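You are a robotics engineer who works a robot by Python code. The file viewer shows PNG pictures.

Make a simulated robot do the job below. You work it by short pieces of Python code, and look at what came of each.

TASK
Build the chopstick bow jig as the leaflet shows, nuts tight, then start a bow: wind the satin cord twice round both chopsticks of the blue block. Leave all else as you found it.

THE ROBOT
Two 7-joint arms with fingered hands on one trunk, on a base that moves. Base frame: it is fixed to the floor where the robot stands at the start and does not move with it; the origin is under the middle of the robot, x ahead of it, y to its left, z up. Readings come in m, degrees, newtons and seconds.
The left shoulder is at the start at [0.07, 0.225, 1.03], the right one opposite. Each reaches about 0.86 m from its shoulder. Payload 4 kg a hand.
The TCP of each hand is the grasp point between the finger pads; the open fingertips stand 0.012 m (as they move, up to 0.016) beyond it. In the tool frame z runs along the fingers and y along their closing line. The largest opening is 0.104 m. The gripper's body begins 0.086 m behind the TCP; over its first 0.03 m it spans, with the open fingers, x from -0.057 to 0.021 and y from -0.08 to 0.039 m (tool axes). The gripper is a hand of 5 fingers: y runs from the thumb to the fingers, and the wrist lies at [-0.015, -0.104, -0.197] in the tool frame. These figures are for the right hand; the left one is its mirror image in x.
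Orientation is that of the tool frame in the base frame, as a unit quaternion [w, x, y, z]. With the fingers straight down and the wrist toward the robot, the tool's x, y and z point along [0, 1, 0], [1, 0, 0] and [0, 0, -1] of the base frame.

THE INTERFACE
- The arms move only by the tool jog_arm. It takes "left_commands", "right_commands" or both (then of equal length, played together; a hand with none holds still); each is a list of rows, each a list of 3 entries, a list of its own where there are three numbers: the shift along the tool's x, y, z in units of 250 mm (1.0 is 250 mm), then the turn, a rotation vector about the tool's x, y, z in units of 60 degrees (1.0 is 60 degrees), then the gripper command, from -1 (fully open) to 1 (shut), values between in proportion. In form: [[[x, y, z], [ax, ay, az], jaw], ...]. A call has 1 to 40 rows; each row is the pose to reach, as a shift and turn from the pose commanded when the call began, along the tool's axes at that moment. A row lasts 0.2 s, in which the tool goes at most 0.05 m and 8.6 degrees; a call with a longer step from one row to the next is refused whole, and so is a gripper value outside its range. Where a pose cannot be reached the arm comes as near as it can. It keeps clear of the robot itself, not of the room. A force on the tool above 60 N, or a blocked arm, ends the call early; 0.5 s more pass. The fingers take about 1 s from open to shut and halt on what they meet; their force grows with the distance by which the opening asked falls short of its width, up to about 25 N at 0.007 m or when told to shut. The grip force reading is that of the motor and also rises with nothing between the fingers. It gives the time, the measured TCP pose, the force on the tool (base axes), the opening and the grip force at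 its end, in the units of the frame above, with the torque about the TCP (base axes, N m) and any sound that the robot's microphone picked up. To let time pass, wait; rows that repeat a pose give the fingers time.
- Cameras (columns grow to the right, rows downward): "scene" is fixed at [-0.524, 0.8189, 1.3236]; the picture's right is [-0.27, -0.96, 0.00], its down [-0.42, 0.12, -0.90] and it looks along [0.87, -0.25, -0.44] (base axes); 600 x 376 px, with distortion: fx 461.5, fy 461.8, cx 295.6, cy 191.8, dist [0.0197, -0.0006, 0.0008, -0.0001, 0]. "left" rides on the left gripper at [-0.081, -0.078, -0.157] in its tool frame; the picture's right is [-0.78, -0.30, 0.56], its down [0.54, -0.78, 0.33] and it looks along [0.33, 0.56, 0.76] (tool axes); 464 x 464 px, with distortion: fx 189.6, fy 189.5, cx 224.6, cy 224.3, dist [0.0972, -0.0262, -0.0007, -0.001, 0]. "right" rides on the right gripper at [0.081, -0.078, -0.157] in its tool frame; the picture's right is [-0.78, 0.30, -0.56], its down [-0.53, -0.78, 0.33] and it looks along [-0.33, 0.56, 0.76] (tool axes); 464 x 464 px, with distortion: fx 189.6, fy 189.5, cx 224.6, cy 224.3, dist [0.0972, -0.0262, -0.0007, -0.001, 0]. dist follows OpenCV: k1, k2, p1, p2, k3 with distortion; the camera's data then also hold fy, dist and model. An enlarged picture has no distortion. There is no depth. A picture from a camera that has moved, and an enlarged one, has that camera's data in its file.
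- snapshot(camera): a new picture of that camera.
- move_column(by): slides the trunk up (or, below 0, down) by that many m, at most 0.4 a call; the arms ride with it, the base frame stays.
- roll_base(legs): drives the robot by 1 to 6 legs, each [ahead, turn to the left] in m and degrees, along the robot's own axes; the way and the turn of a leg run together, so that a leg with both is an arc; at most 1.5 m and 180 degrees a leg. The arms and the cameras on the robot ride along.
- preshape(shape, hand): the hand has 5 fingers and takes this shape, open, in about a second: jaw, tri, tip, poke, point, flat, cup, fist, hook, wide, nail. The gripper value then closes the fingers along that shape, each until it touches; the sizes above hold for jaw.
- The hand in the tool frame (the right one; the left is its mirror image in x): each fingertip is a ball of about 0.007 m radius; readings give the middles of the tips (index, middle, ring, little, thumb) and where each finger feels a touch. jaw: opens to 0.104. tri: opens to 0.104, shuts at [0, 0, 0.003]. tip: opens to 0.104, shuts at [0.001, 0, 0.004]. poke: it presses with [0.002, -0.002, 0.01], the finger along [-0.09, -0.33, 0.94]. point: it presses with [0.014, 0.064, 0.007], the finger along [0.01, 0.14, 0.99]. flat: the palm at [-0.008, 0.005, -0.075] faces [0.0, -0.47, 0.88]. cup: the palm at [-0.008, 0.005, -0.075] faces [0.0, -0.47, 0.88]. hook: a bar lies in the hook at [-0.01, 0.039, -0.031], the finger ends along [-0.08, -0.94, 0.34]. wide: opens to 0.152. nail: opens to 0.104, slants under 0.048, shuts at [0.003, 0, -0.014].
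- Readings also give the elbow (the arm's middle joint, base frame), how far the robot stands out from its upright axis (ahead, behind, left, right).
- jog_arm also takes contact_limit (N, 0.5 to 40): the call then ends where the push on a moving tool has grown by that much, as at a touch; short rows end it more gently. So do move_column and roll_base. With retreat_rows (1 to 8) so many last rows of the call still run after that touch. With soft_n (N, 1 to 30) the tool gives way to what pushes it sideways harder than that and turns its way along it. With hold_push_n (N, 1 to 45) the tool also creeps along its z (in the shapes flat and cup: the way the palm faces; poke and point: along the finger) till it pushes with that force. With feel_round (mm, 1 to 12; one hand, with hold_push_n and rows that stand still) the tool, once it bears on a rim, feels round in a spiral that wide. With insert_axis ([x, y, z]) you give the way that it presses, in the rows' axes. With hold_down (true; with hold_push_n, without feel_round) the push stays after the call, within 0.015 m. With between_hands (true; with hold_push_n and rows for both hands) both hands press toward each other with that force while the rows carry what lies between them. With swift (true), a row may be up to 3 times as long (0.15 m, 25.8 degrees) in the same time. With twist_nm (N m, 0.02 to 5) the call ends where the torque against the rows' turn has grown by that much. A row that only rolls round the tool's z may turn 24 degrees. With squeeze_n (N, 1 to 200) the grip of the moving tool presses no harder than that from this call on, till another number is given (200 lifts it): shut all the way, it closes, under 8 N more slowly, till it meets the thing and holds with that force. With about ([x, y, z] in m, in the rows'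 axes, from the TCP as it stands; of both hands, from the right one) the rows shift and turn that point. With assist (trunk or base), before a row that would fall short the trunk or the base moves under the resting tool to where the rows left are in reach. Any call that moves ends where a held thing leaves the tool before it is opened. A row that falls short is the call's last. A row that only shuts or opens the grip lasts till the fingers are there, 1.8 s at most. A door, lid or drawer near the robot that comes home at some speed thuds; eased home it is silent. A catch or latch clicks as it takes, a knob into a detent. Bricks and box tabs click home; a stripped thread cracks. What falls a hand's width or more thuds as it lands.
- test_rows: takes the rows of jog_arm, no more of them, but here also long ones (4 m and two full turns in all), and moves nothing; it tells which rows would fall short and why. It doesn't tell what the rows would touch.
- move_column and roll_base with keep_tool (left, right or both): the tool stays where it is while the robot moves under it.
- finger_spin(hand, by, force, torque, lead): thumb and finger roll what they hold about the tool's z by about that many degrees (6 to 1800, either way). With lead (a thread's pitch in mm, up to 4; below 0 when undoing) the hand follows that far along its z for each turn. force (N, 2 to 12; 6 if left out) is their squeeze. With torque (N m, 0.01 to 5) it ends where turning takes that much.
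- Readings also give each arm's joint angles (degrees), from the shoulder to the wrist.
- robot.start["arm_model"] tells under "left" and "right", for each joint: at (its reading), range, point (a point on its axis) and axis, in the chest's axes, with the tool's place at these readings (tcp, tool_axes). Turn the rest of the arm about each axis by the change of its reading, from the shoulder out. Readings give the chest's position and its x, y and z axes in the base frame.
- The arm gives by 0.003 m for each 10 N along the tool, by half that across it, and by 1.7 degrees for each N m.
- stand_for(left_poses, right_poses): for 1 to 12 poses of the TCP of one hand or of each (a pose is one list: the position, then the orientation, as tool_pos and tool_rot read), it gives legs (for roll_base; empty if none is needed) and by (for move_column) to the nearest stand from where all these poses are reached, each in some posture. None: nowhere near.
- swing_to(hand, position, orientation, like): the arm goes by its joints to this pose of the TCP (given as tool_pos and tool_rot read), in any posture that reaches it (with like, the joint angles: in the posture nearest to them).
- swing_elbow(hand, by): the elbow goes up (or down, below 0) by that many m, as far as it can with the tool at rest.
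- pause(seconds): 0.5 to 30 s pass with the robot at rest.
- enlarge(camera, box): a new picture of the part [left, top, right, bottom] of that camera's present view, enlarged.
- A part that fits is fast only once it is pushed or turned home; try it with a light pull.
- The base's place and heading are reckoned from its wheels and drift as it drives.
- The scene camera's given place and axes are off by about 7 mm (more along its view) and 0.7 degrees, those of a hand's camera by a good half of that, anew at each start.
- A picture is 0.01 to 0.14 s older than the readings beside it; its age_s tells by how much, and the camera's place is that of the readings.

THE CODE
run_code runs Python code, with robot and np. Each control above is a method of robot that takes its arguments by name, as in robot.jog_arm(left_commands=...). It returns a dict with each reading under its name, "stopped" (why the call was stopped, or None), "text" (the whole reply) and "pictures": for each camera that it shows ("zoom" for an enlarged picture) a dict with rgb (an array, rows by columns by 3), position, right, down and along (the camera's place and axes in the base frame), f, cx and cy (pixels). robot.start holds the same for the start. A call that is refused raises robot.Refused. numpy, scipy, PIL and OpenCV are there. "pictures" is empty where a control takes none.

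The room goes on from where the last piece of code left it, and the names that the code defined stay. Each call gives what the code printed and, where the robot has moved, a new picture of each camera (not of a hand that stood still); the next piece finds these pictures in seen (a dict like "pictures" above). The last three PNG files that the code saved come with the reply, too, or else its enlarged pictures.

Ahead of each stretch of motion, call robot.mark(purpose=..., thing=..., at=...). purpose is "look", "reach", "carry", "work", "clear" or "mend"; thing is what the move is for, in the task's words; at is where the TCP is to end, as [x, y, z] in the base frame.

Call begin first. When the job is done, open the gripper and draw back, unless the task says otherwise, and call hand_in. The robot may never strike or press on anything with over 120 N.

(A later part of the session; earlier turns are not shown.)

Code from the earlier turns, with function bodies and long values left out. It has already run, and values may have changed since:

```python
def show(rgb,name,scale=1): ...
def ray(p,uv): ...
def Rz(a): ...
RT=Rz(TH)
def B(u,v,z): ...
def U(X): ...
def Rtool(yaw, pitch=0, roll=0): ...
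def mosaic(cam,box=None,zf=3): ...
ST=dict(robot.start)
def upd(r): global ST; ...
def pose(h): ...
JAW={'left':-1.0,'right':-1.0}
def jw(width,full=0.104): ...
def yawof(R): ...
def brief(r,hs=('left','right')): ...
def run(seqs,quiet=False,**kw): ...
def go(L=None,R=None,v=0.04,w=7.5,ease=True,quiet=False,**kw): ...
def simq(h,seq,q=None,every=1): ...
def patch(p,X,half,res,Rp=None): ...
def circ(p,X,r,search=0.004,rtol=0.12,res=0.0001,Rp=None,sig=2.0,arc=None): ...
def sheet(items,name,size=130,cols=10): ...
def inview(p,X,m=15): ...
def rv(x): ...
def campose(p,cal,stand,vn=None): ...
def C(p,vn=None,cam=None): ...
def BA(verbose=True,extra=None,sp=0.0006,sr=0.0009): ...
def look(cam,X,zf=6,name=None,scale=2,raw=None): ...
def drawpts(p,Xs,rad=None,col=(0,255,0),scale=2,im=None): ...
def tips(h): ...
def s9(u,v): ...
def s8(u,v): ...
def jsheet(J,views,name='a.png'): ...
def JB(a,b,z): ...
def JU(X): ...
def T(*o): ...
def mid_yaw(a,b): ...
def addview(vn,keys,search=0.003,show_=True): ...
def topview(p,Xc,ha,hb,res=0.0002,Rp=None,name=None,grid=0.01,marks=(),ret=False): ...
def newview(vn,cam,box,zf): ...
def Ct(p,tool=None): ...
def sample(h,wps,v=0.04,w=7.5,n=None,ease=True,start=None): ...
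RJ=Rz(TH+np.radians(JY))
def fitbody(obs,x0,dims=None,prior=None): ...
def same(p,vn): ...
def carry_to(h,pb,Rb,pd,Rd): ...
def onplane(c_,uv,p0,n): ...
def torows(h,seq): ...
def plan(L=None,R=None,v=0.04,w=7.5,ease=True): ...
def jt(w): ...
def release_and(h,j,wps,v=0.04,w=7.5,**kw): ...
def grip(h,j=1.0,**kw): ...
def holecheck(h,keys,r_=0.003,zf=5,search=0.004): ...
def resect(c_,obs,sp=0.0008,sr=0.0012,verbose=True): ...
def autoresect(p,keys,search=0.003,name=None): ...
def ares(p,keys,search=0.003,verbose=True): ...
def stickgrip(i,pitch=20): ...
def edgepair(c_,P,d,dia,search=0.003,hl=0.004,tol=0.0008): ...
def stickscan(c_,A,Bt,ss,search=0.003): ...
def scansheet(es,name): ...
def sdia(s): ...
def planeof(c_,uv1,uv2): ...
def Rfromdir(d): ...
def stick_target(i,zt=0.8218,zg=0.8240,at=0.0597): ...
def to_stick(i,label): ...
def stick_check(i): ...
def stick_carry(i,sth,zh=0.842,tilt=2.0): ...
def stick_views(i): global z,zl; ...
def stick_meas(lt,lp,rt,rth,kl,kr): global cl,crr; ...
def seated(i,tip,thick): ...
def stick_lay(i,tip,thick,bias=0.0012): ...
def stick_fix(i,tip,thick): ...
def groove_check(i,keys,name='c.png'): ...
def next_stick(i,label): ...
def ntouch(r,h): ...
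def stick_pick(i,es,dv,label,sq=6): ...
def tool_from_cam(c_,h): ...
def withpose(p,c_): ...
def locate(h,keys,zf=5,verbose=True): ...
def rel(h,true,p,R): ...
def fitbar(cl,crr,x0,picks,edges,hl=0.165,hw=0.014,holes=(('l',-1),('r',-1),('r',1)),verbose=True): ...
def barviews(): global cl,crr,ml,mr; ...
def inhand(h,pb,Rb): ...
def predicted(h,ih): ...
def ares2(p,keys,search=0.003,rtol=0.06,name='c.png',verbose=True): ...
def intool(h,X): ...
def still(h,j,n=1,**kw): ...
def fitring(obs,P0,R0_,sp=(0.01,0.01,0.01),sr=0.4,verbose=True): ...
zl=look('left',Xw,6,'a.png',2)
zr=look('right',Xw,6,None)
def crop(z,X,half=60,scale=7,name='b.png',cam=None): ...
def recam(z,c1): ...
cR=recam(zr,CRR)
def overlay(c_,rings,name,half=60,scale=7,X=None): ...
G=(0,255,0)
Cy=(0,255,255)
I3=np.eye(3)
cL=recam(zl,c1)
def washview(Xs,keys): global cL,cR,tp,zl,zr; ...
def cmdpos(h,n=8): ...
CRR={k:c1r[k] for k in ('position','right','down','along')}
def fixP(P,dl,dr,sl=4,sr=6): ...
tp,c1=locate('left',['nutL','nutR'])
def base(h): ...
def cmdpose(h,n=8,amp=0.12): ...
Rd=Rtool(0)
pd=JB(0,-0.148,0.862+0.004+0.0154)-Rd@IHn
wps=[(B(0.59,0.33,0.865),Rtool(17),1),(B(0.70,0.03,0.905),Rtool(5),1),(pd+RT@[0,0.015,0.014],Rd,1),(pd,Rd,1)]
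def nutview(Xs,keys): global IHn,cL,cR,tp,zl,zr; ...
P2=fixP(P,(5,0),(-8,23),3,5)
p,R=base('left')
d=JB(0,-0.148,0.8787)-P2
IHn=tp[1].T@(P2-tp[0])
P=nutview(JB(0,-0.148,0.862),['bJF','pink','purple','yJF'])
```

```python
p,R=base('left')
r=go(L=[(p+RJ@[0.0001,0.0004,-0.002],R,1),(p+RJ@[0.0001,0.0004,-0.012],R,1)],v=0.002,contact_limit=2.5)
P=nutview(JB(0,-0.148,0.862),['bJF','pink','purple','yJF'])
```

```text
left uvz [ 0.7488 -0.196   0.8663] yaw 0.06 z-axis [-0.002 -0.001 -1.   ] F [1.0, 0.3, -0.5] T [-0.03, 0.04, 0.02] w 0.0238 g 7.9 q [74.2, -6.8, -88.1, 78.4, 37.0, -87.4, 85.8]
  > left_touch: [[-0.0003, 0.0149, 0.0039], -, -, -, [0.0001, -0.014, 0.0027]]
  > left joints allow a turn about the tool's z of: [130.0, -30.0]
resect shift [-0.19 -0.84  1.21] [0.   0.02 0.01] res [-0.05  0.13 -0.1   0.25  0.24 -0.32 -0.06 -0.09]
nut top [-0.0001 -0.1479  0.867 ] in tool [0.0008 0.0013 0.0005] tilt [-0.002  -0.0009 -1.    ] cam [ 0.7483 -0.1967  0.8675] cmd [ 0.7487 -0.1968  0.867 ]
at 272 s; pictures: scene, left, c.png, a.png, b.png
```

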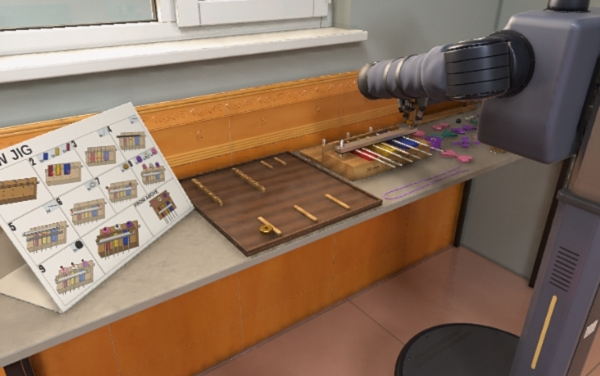

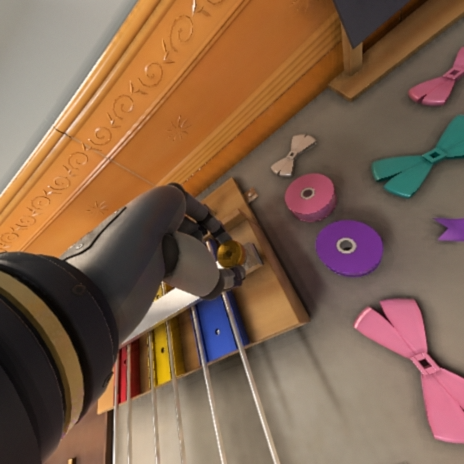

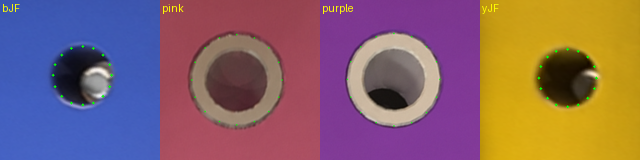

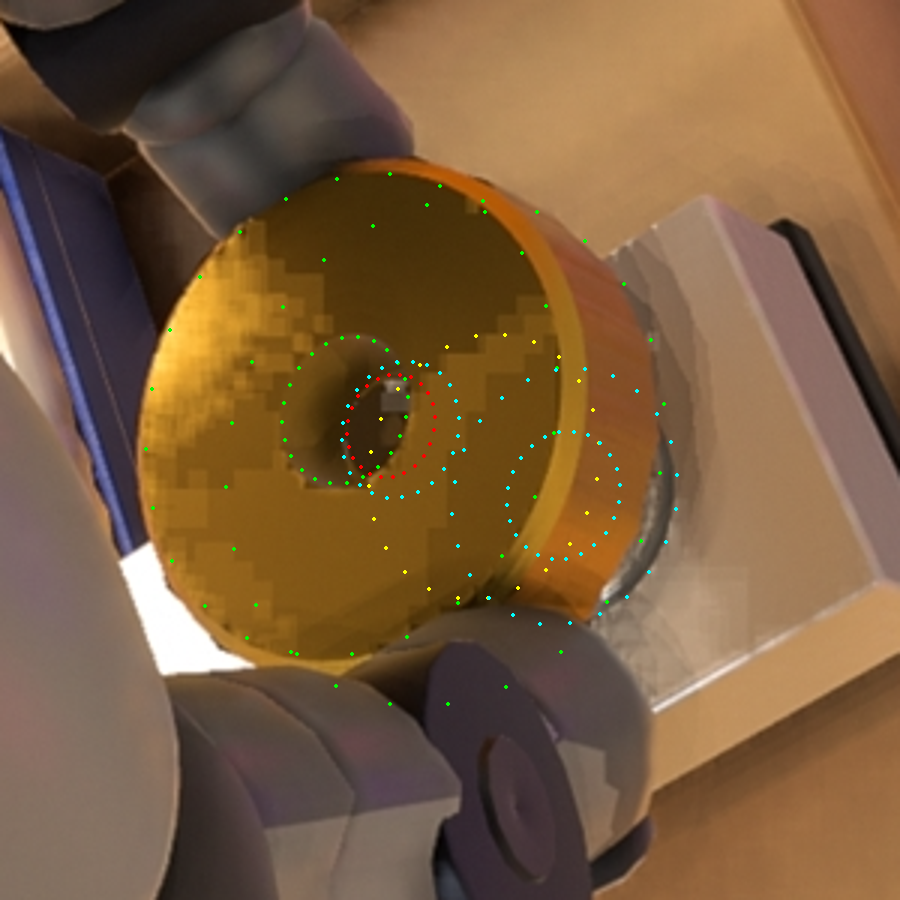

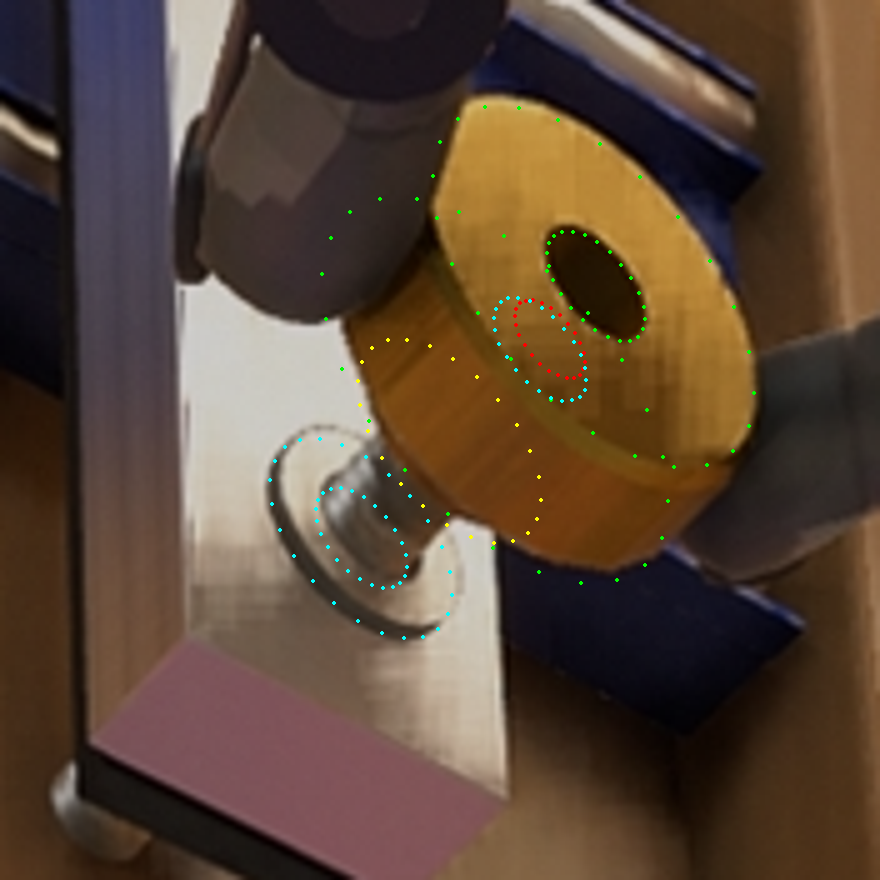

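```python
p,R=base('left')
r=go(L=[(p+[0,0,-0.012],R,1)],v=0.002,contact_limit=2.5)
P=nutview(JB(0,-0.148,0.862),['bJF','pink','purple','yJF'])
```

```text
left uvz [ 0.7493 -0.1968  0.8619] yaw -0.04 z-axis [-0.002 -0.001 -1.   ] F [0.9, 0.9, 0.2] T [0.01, -0.01, 0.01] w 0.0237 g 8.1 q [73.8, -6.8, -88.2, 78.1, 36.6, -87.0, 85.8]
  > left_touch: [[-0.0001, 0.0149, 0.0034], -, -, -, [-0.0008, -0.0139, 0.0032]]
  > left joints allow a turn about the tool's z of: [130.0, -30.0]
  > stopped in row 6 (left hand): the force on the tool changed by as much as was asked; the commanded pose now lies on the row's line, as far along as the tool got
STOPPED stopped in row 6 (left hand): the force on the tool changed by as much as was asked; the commanded pose now lies on the row's line, as far along as the tool got
resect shift [-0.5  -0.05  1.77] [0.02 0.02 0.06] res [-0.01  0.15 -0.14  0.24  0.19 -0.42 -0.06 -0.04]
nut top [ 0.0002 -0.1474  0.8632] in tool [0.0011 0.0013 0.0005] tilt [-0.0018 -0.0007 -1.    ] cam [ 0.7487 -0.1965  0.8637] cmd [ 0.7486 -0.1967  0.8622]
at 273 s; pictures: scene, left, c.png, a.png, b.png
```

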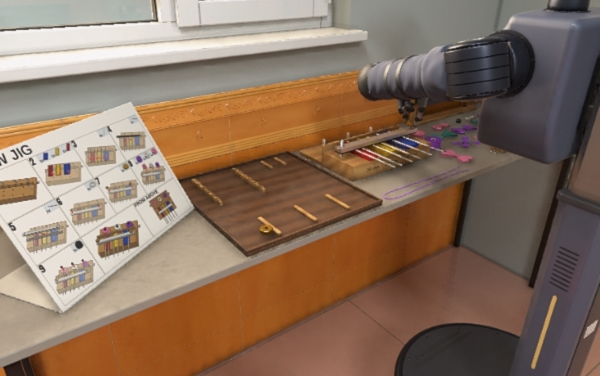

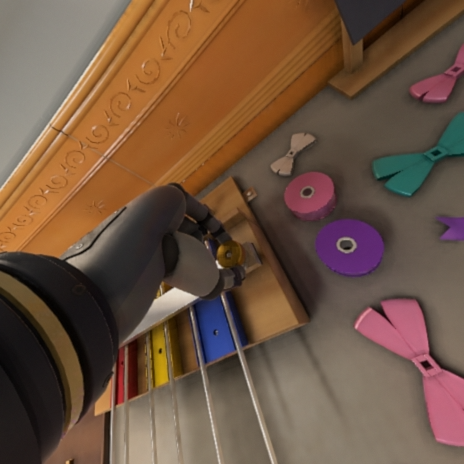

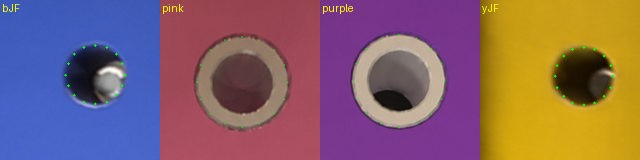

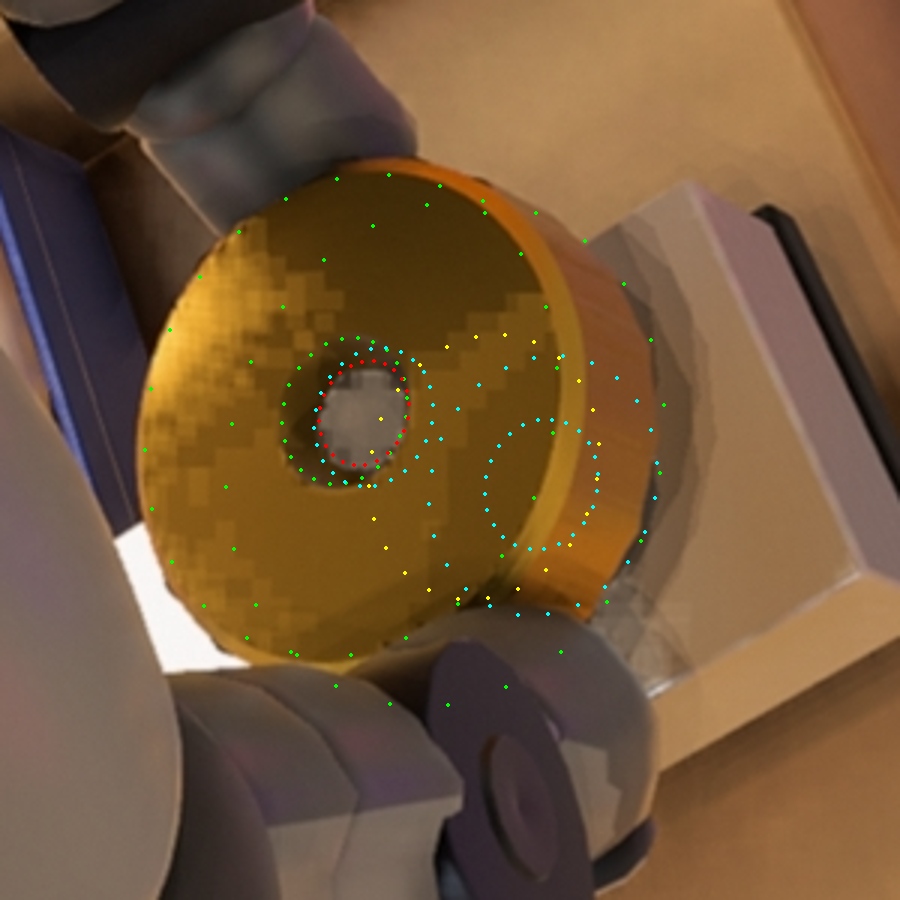

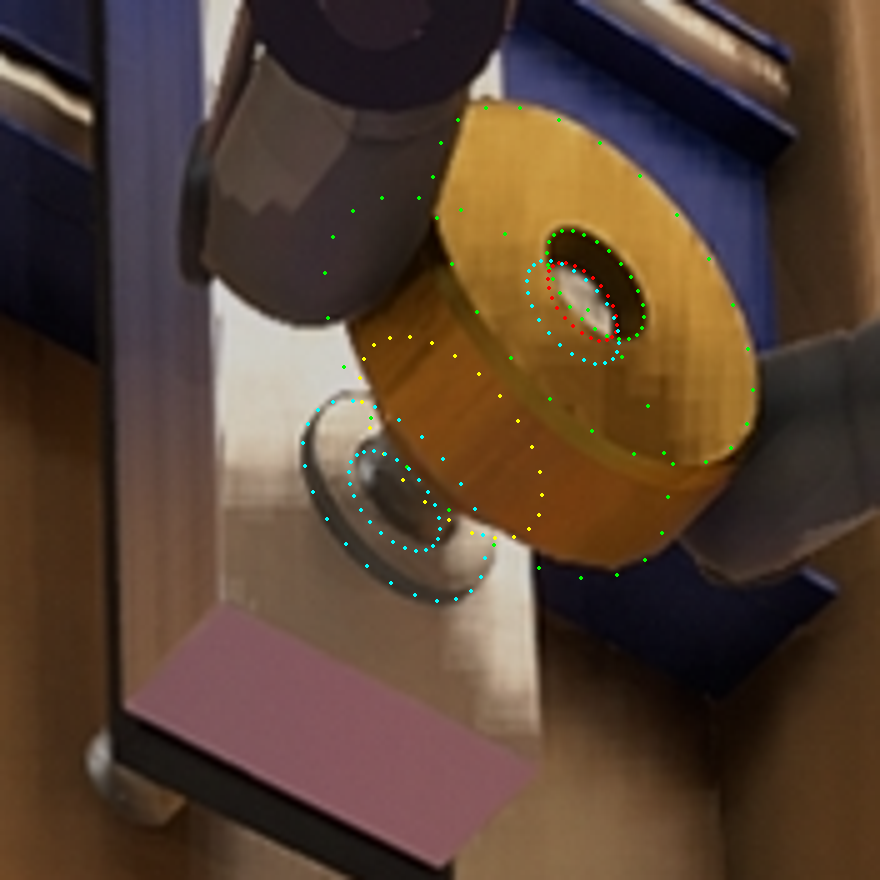

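```python
robot.mark(purpose='work',thing='brass nut',at=[float(x) for x in JB(0,-0.148,0.857)])
r=upd(robot.finger_spin(hand='left',by=720,force=6,torque=0.08,lead=1.25)); brief(r,['left'])
def nutz(Xs,z0,name='b.png'):
    zr=look('right',np.r_[Xs[:2],z0],6); cR=recam(zr,CRR); best=None
    d=circ(cR,np.r_[Xs[:2],z0],0.0138,search=0.004,rtol=0.02,arc=None)
    o,dd=ray(cR,d['uv']); t=((Xs-o)[:2]@dd[:2])/(dd[:2]@dd[:2]); X=o+t*dd; print('nut top',JU(X),'r',d['r'])
    rings=[(X,I3,0.0138,G),(np.r_[Xs[:2],0.8423],I3,0.008,Cy)]
    overlay(cR,rings,name,88,5,X=X-[0,0,0.010]); return X
X=nutz(JB(0,-0.148,0.862),0.861)
z=look('left',X,6,'a.png',2)
```

```text
left uvz [ 0.7484 -0.1967  0.8604] yaw -0.04 z-axis [-0.002 -0.001 -1.   ] F [-0.2, -0.3, -0.1] T [0.0, 0.01, -0.01] w 0.0323 g 0.1 q [73.5, -6.9, -88.4, 77.9, 36.4, -86.8, 85.8]
  > fingers rolled: 719.0
  > strokes: 21
nut top [-0.0003 -0.1478  0.8602] r 0.013993187647057745
at 315 s; pictures: scene, left, b.png, a.png
```

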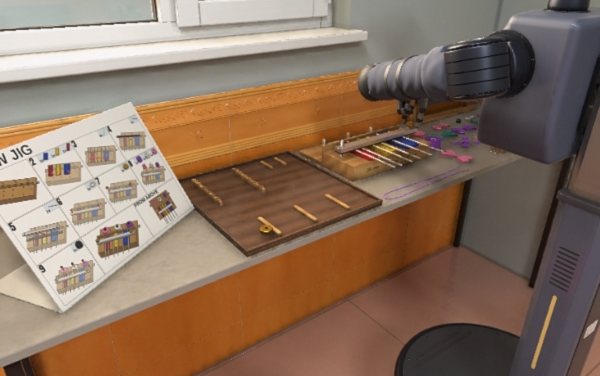

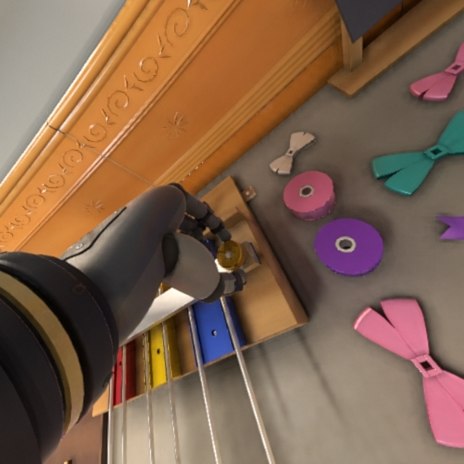

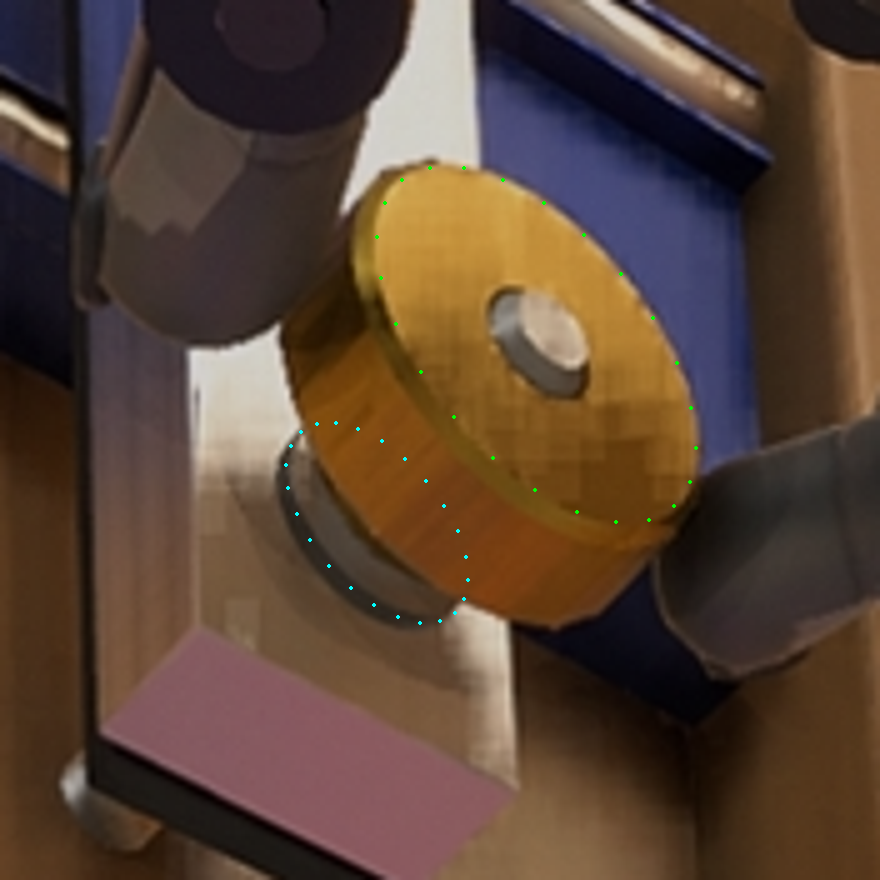

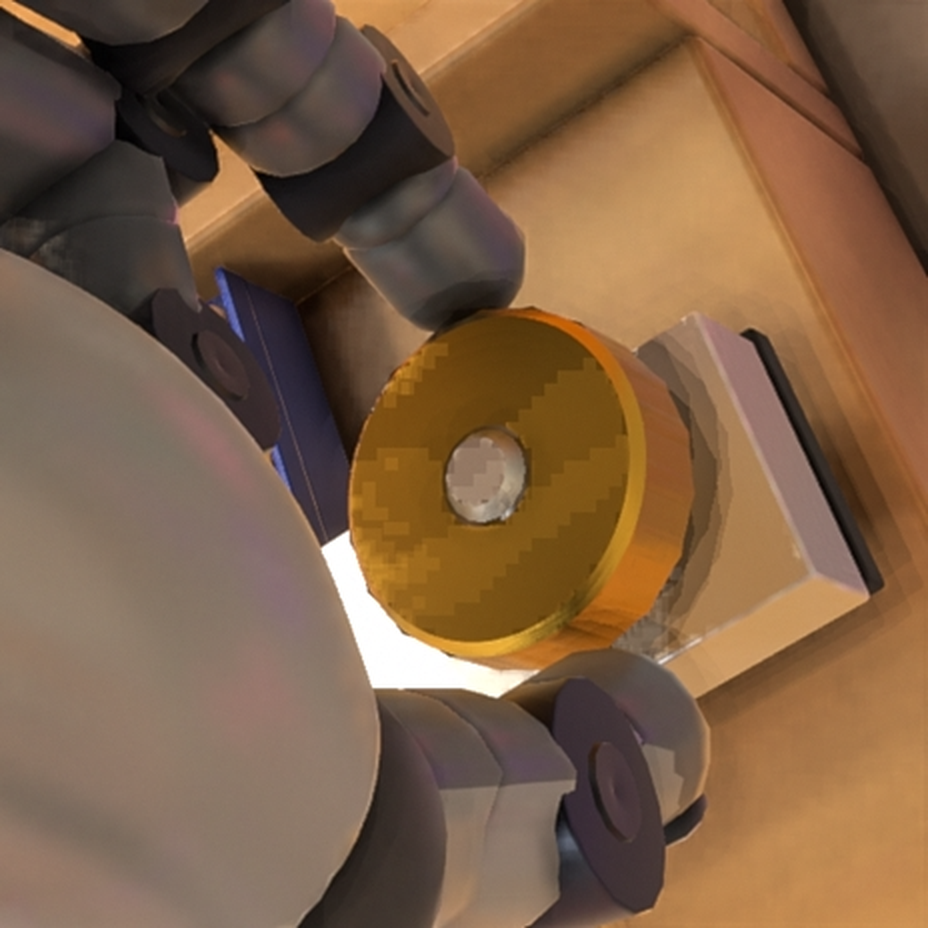

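```python
r=upd(robot.finger_spin(hand='left',by=1020,force=6,torque=0.08,lead=1.25)); brief(r,['left'])
X=nutz(JB(0,-0.148,0.862),0.858)
z=look('left',X,6,'a.png',2)
```

```text
left uvz [ 0.7491 -0.197   0.8567] yaw -0.04 z-axis [ 0.  0. -1.] F [-0.7, 0.0, 0.0] T [-0.02, 0.01, 0.01] w 0.029 g 0.0 q [73.2, -6.9, -88.6, 77.7, 36.1, -86.6, 85.9]
  > left_mean force: [-0.25, 0.09, 0.07]
  > right_mean force: [0.01, 0.12, -0.02]
  > fingers rolled: 1020.0
  > strokes: 30
nut top [-0.0003 -0.1478  0.8552] r 0.01386392015790438
at 376 s; pictures: scene, left, b.png, a.png
```

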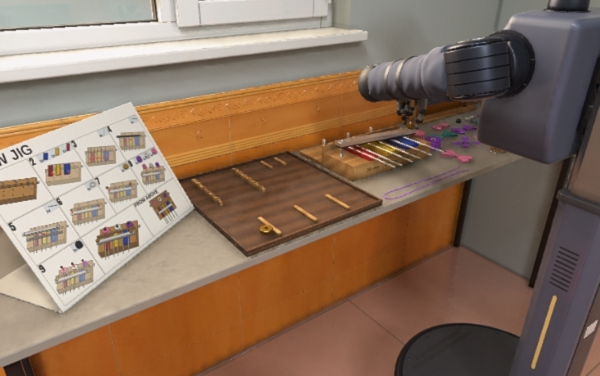

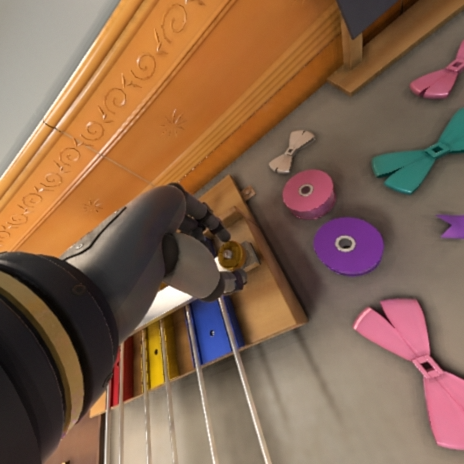

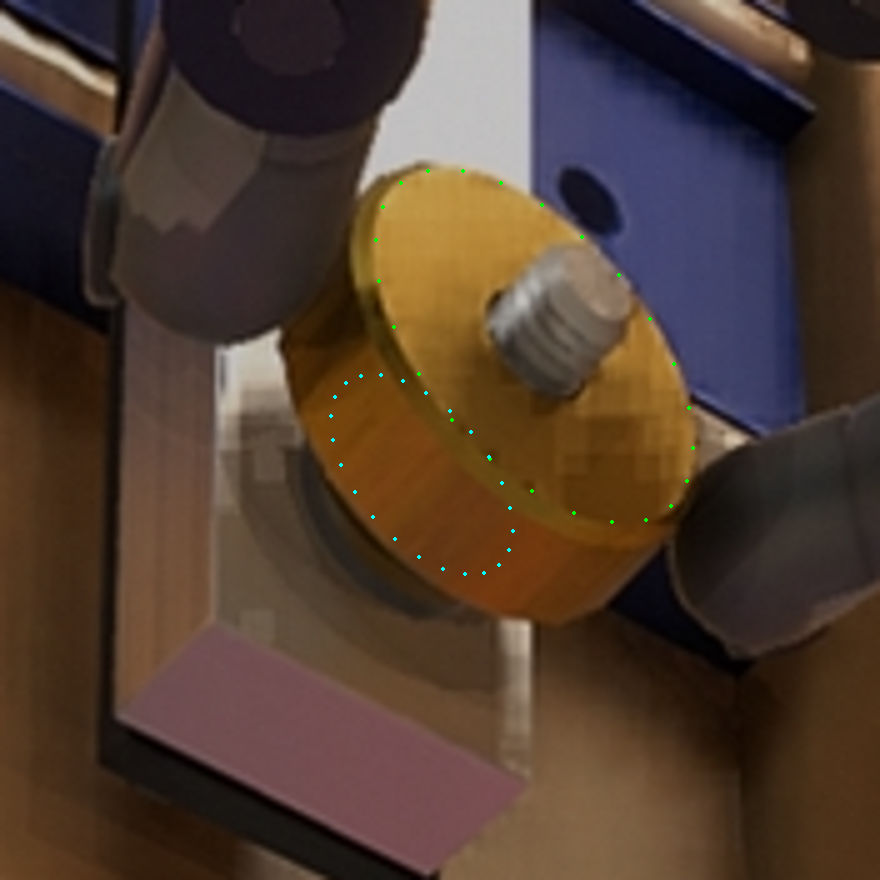

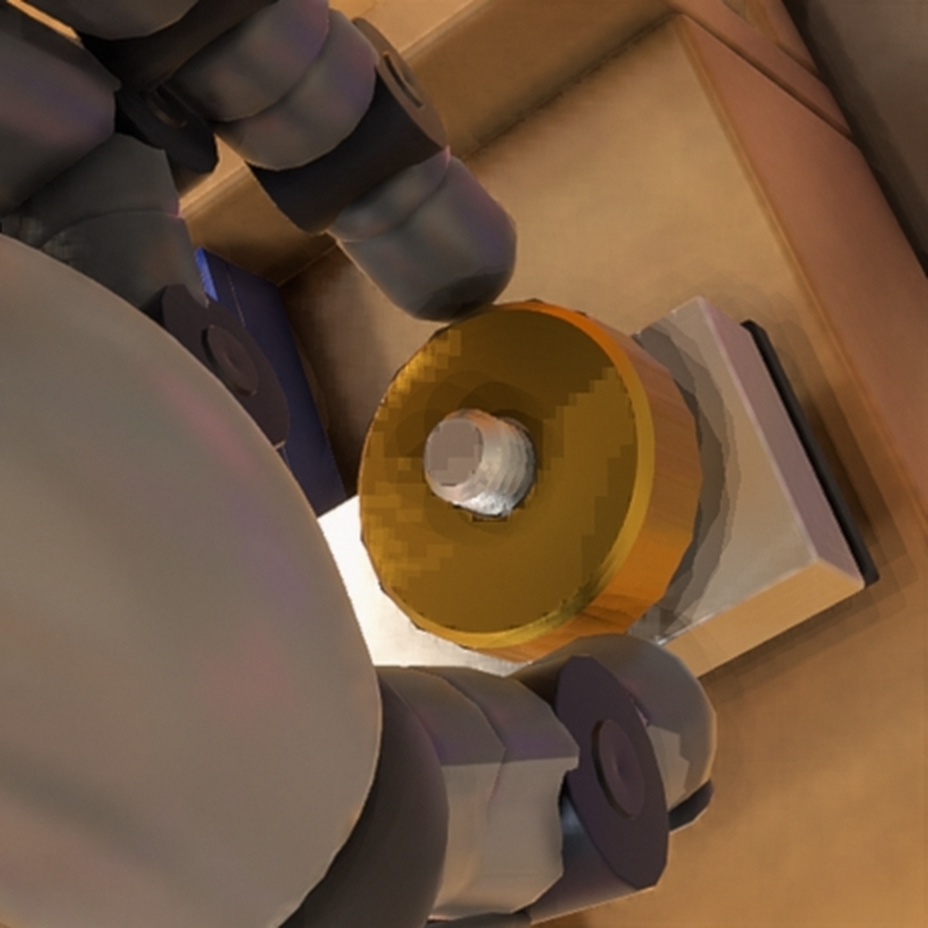

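```python
z=look('scene',JB(0,0.03,0.84),5,'a.png',2)
m=mosaic('right',[150,20,290,190],6); show(m['rgb'],'b.png',1.2)
```

```text
at 376 s; pictures: a.png, b.png
```

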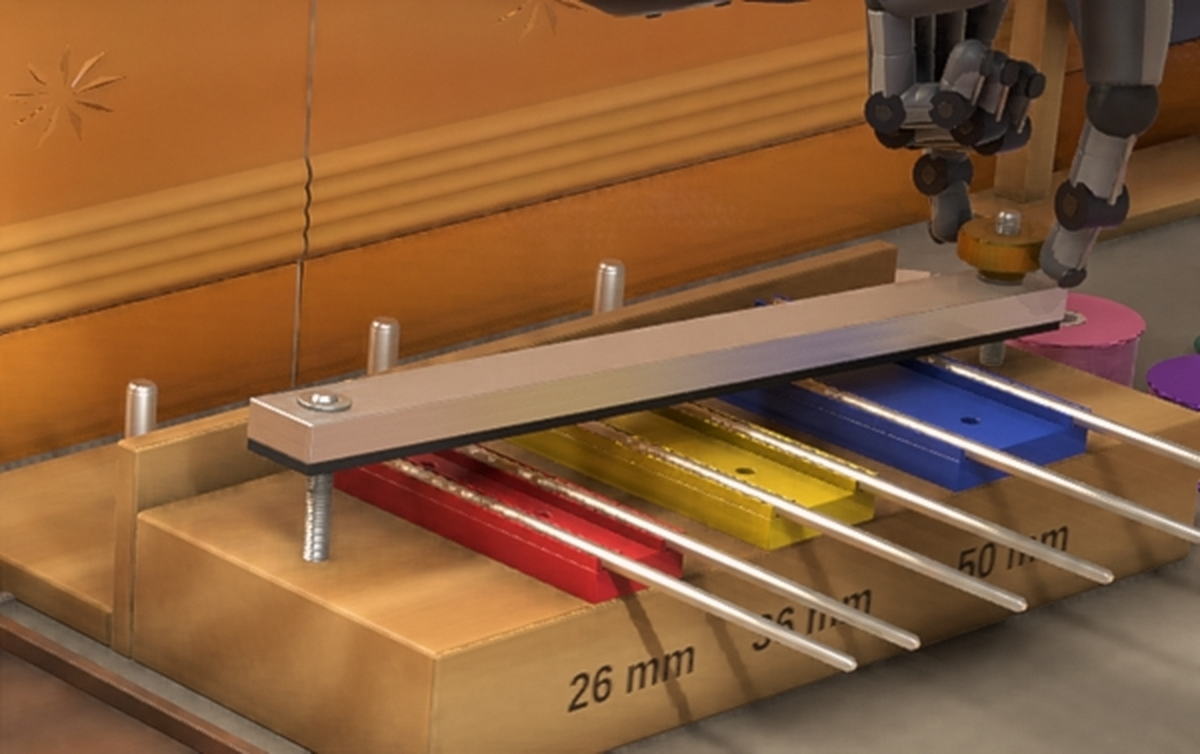

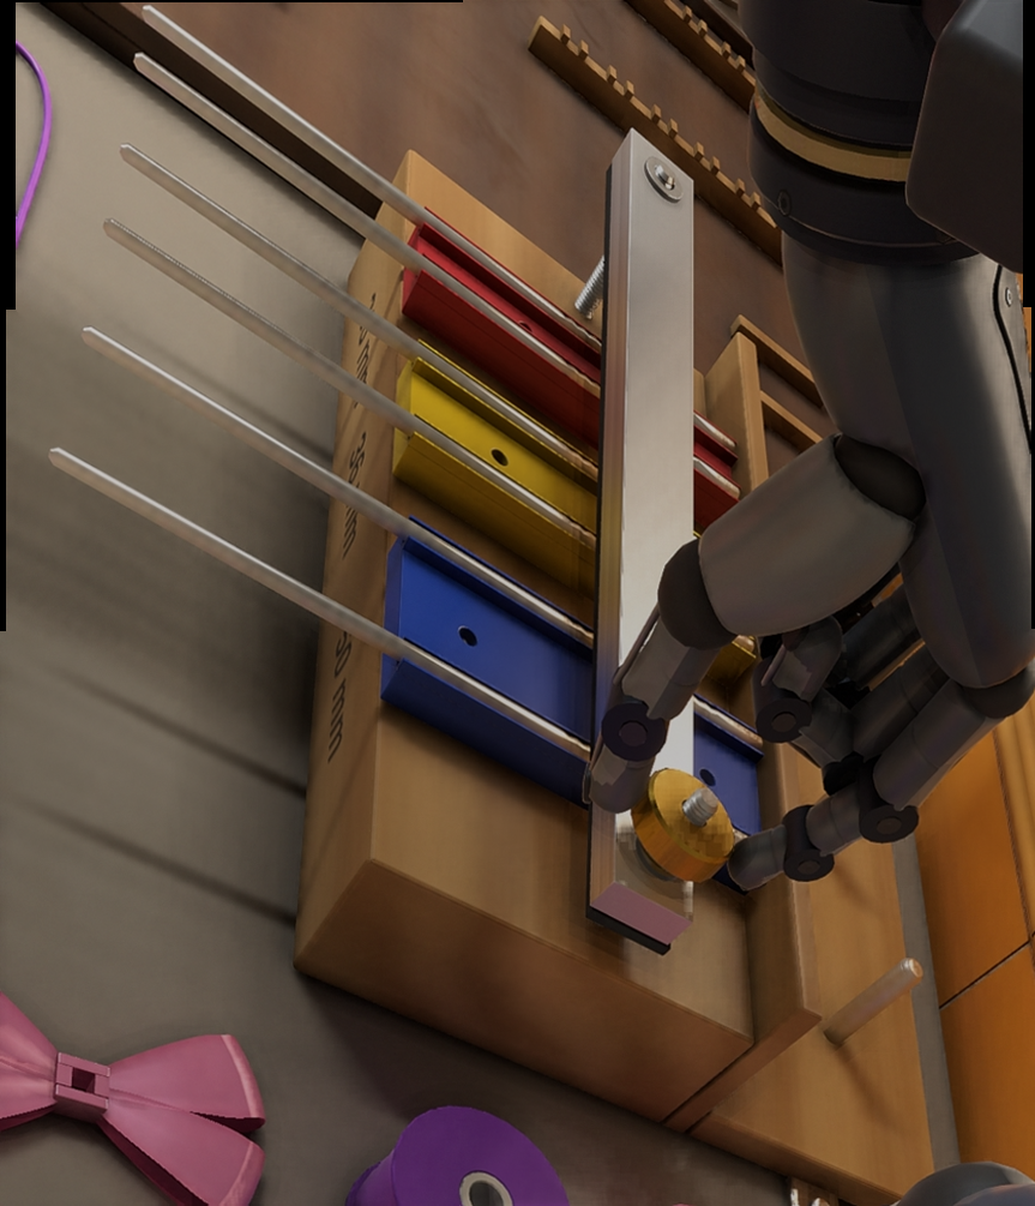

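```python
robot.mark(purpose='mend',thing='brass nut',at=[float(x) for x in JB(0,-0.148,0.860)])
r=upd(robot.finger_spin(hand='left',by=-610,force=6,lead=-1.6)); brief(r,['left'])
X=nutz(JB(0,-0.148,0.862),0.858)
z=look('scene',JB(0,0.03,0.84),5,'a.png',2)
```

```text
left uvz [ 0.7507 -0.1971  0.8593] yaw 10.07 z-axis [-0.005 -0.015 -1.   ] F [0.5, 0.2, 0.2] T [0.0, -0.03, 0.01] w 0.0302 g 0.0 q [64.8, -10.9, -77.7, 74.1, 24.4, -96.5, 85.8]
  > left_mean force: [0.12, 0.14, -0.29]
  > right_mean force: [0.11, -0.21, -0.17]
  > fingers rolled: -490.0
  > strokes: 6
nut top [-0.0002 -0.1478  0.8567] r 0.01394333885024414
at 442 s; pictures: scene, left, b.png, a.png
```

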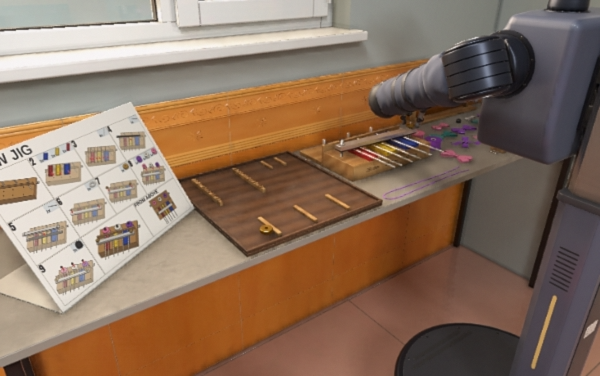

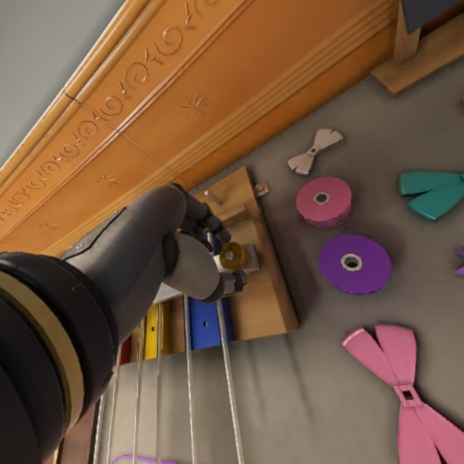

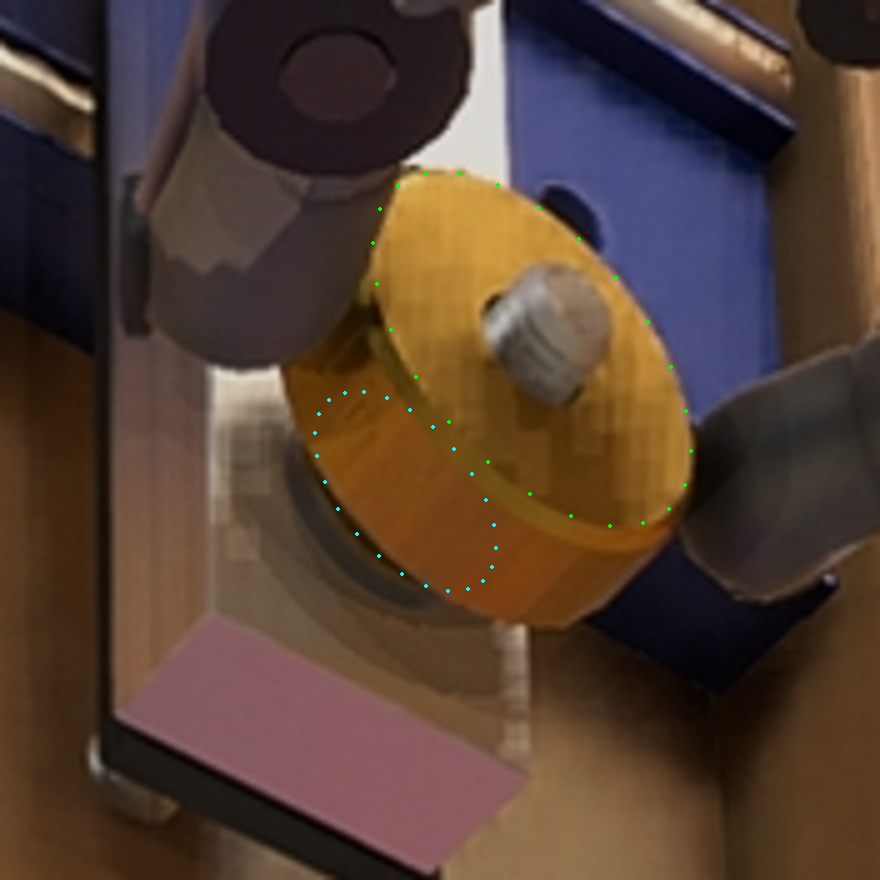

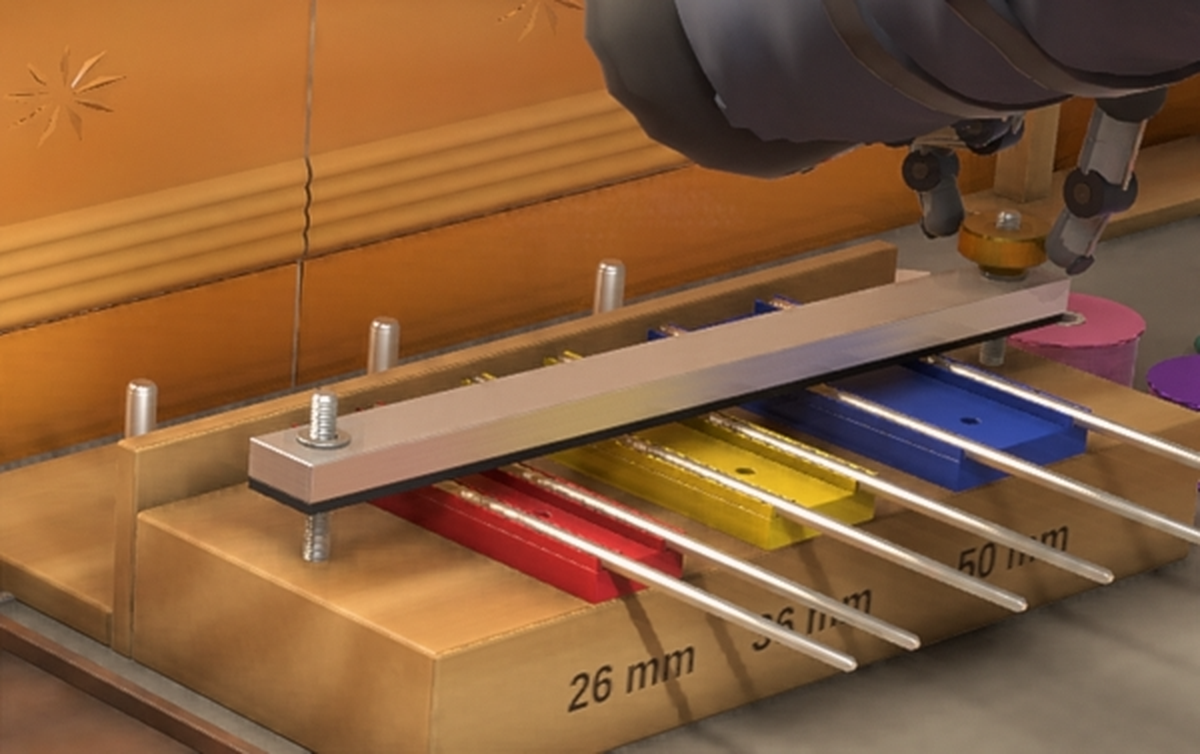

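```python
pc,Rc_=base('left'); print(JU(pc),yawof(Rc_),RT.T@Rc_[:,2], ST['left_fingertips'])
Xs=JB(0,-0.148,0.8595)
def yawrows(X,y0,y1,j,step=23.5):
    n=int(np.ceil(abs(y1-y0)/step)); return [(X,Rtool(y),j) for y in np.linspace(y0,y1,n+1)[1:]]
jo=jw(0.037)
seq=[(Xs,Rtool(8),jo)]+yawrows(Xs,8,-105,jo)
simq('left',seq)
print(robot.test_rows(left_commands=torows('left',seq))['text'])
z=look('scene',JB(0,0.148,0.85),6,None); cs=C(z)
overlay(cs,[(JB(0,0.148,0.862),I3,0.003,G),(JB(0,0.148,0.8423),I3,0.008,Cy)],'a.png',60,7)
```

```text
[ 0.0003 -0.148   0.8592] 10.185753853364137 [-0.004  -0.0134 -0.9999] [[0.0001, 0.0231, 0.0036], [0.0091, -0.0043, -0.0473], [0.0253, -0.0078, -0.0558], [0.0351, -0.0078, -0.0624], [0.0, -0.0252, 0.0026]]
0 [ 65. -10. -78.  75.  25. -96.  84.] [0.58 0.11 1.02]
1 [ 68.  -3. -82.  82.  33. -81.  69.] [0.59 0.15 1.04]
2 [ 73.   3. -87.  83.  46. -64.  49.] [0.6  0.18 1.06]
3 [ 80.   5. -94.  79.  69. -48.  20.] [0.61 0.19 1.1 ]
4 [ 76.   4. -87.  69.  89. -52. -21.] [0.61 0.18 1.08]
5 [ 72.  -3. -77.  54.  97. -68. -55.] [0.6  0.15 1.06]
every row is in reach
left fingertips at the last pose, as now bent (base frame): [[0.774, 0.036, 0.856], [0.781, 0.063, 0.908], [0.797, 0.067, 0.916], [0.808, 0.069, 0.922], [0.771, 0.084, 0.857]]
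at 442 s; pictures: scene, a.png
```

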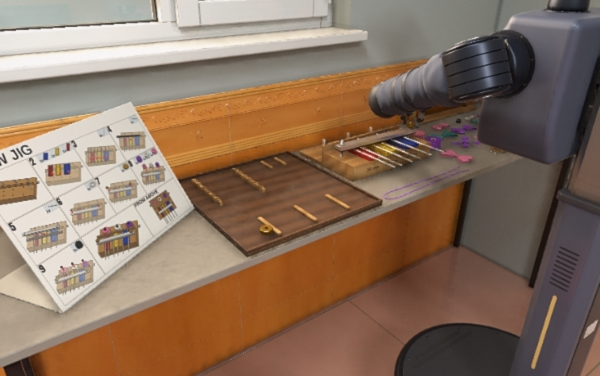

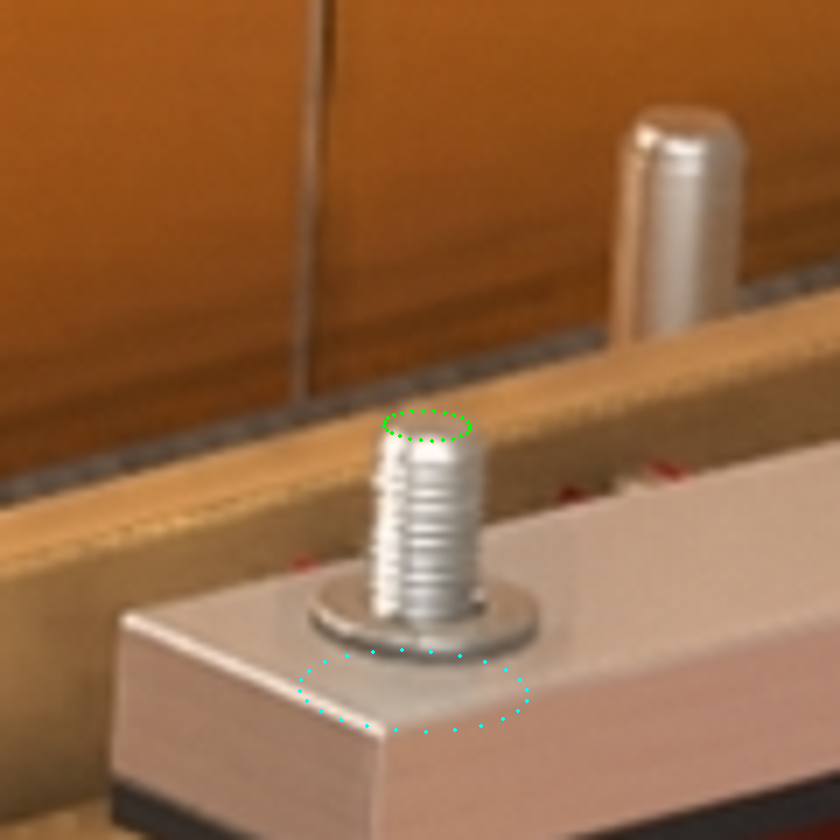

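```python
def stroke(h,X,ya,yb,sq=10,jo=jw(0.038),**kw):
    """open, swing to ya; grip; turn to yb; open"""
    p,R=base(h); y=yawof(R); seq=[(X,Rtool(y),jo)] if np.linalg.norm(p-X)>0.0004 or R[2,2]>-0.99998 else []
    if abs(ya-y)>2: seq+=yawrows(X,y,ya,jo)
    seq+=[(X,Rtool(ya),1)]
    r=run({h:seq},quiet=True,squeeze_n=sq); g=ST[h+'_grasp_force']; f0=ST[h+'_ft_force']
    r=run({h:yawrows(X,ya,yb,1,step=kw.pop('step',20))},quiet=True,**kw); print('grip',g,f0,'-> yaw %.1f'%yawof(pose(h)[1]),'F',ST[h+'_ft_force'],'T',ST[h+'_wrist_torque'],'g',ST[h+'_grasp_force'],r['stopped'],[l for l in r['text'].split('\n') if 'sound' in l or 'heard' in l])
    return r
Xs=JB(0,-0.148,0.8568)
def leftend():
    z=look('scene',JB(0,0.148,0.85),6,None); cs=C(z)
    overlay(cs,[(JB(0,0.148,0.862),I3,0.003,G),(JB(0,0.148,0.8423),I3,0.008,Cy)],'a.png',60,7)
r=stroke('left',Xs,-95,10); r=upd(robot.jog_arm(left_commands=[[[0,0,0],[0,0,0],jo]])); JAW['left']=jo
X=nutz(JB(0,-0.148,0.862),0.858); leftend()
```

```text
grip 10.1 [-0.2, -0.6, -0.4] -> yaw 9.9 F [-0.8, -0.1, 0.6] T [0.04, 0.0, -0.07] g 10.2 None []
nut top [-0.0003 -0.1478  0.857 ] r 0.013986237729881919
at 448 s; pictures: scene, left, b.png, a.png
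```

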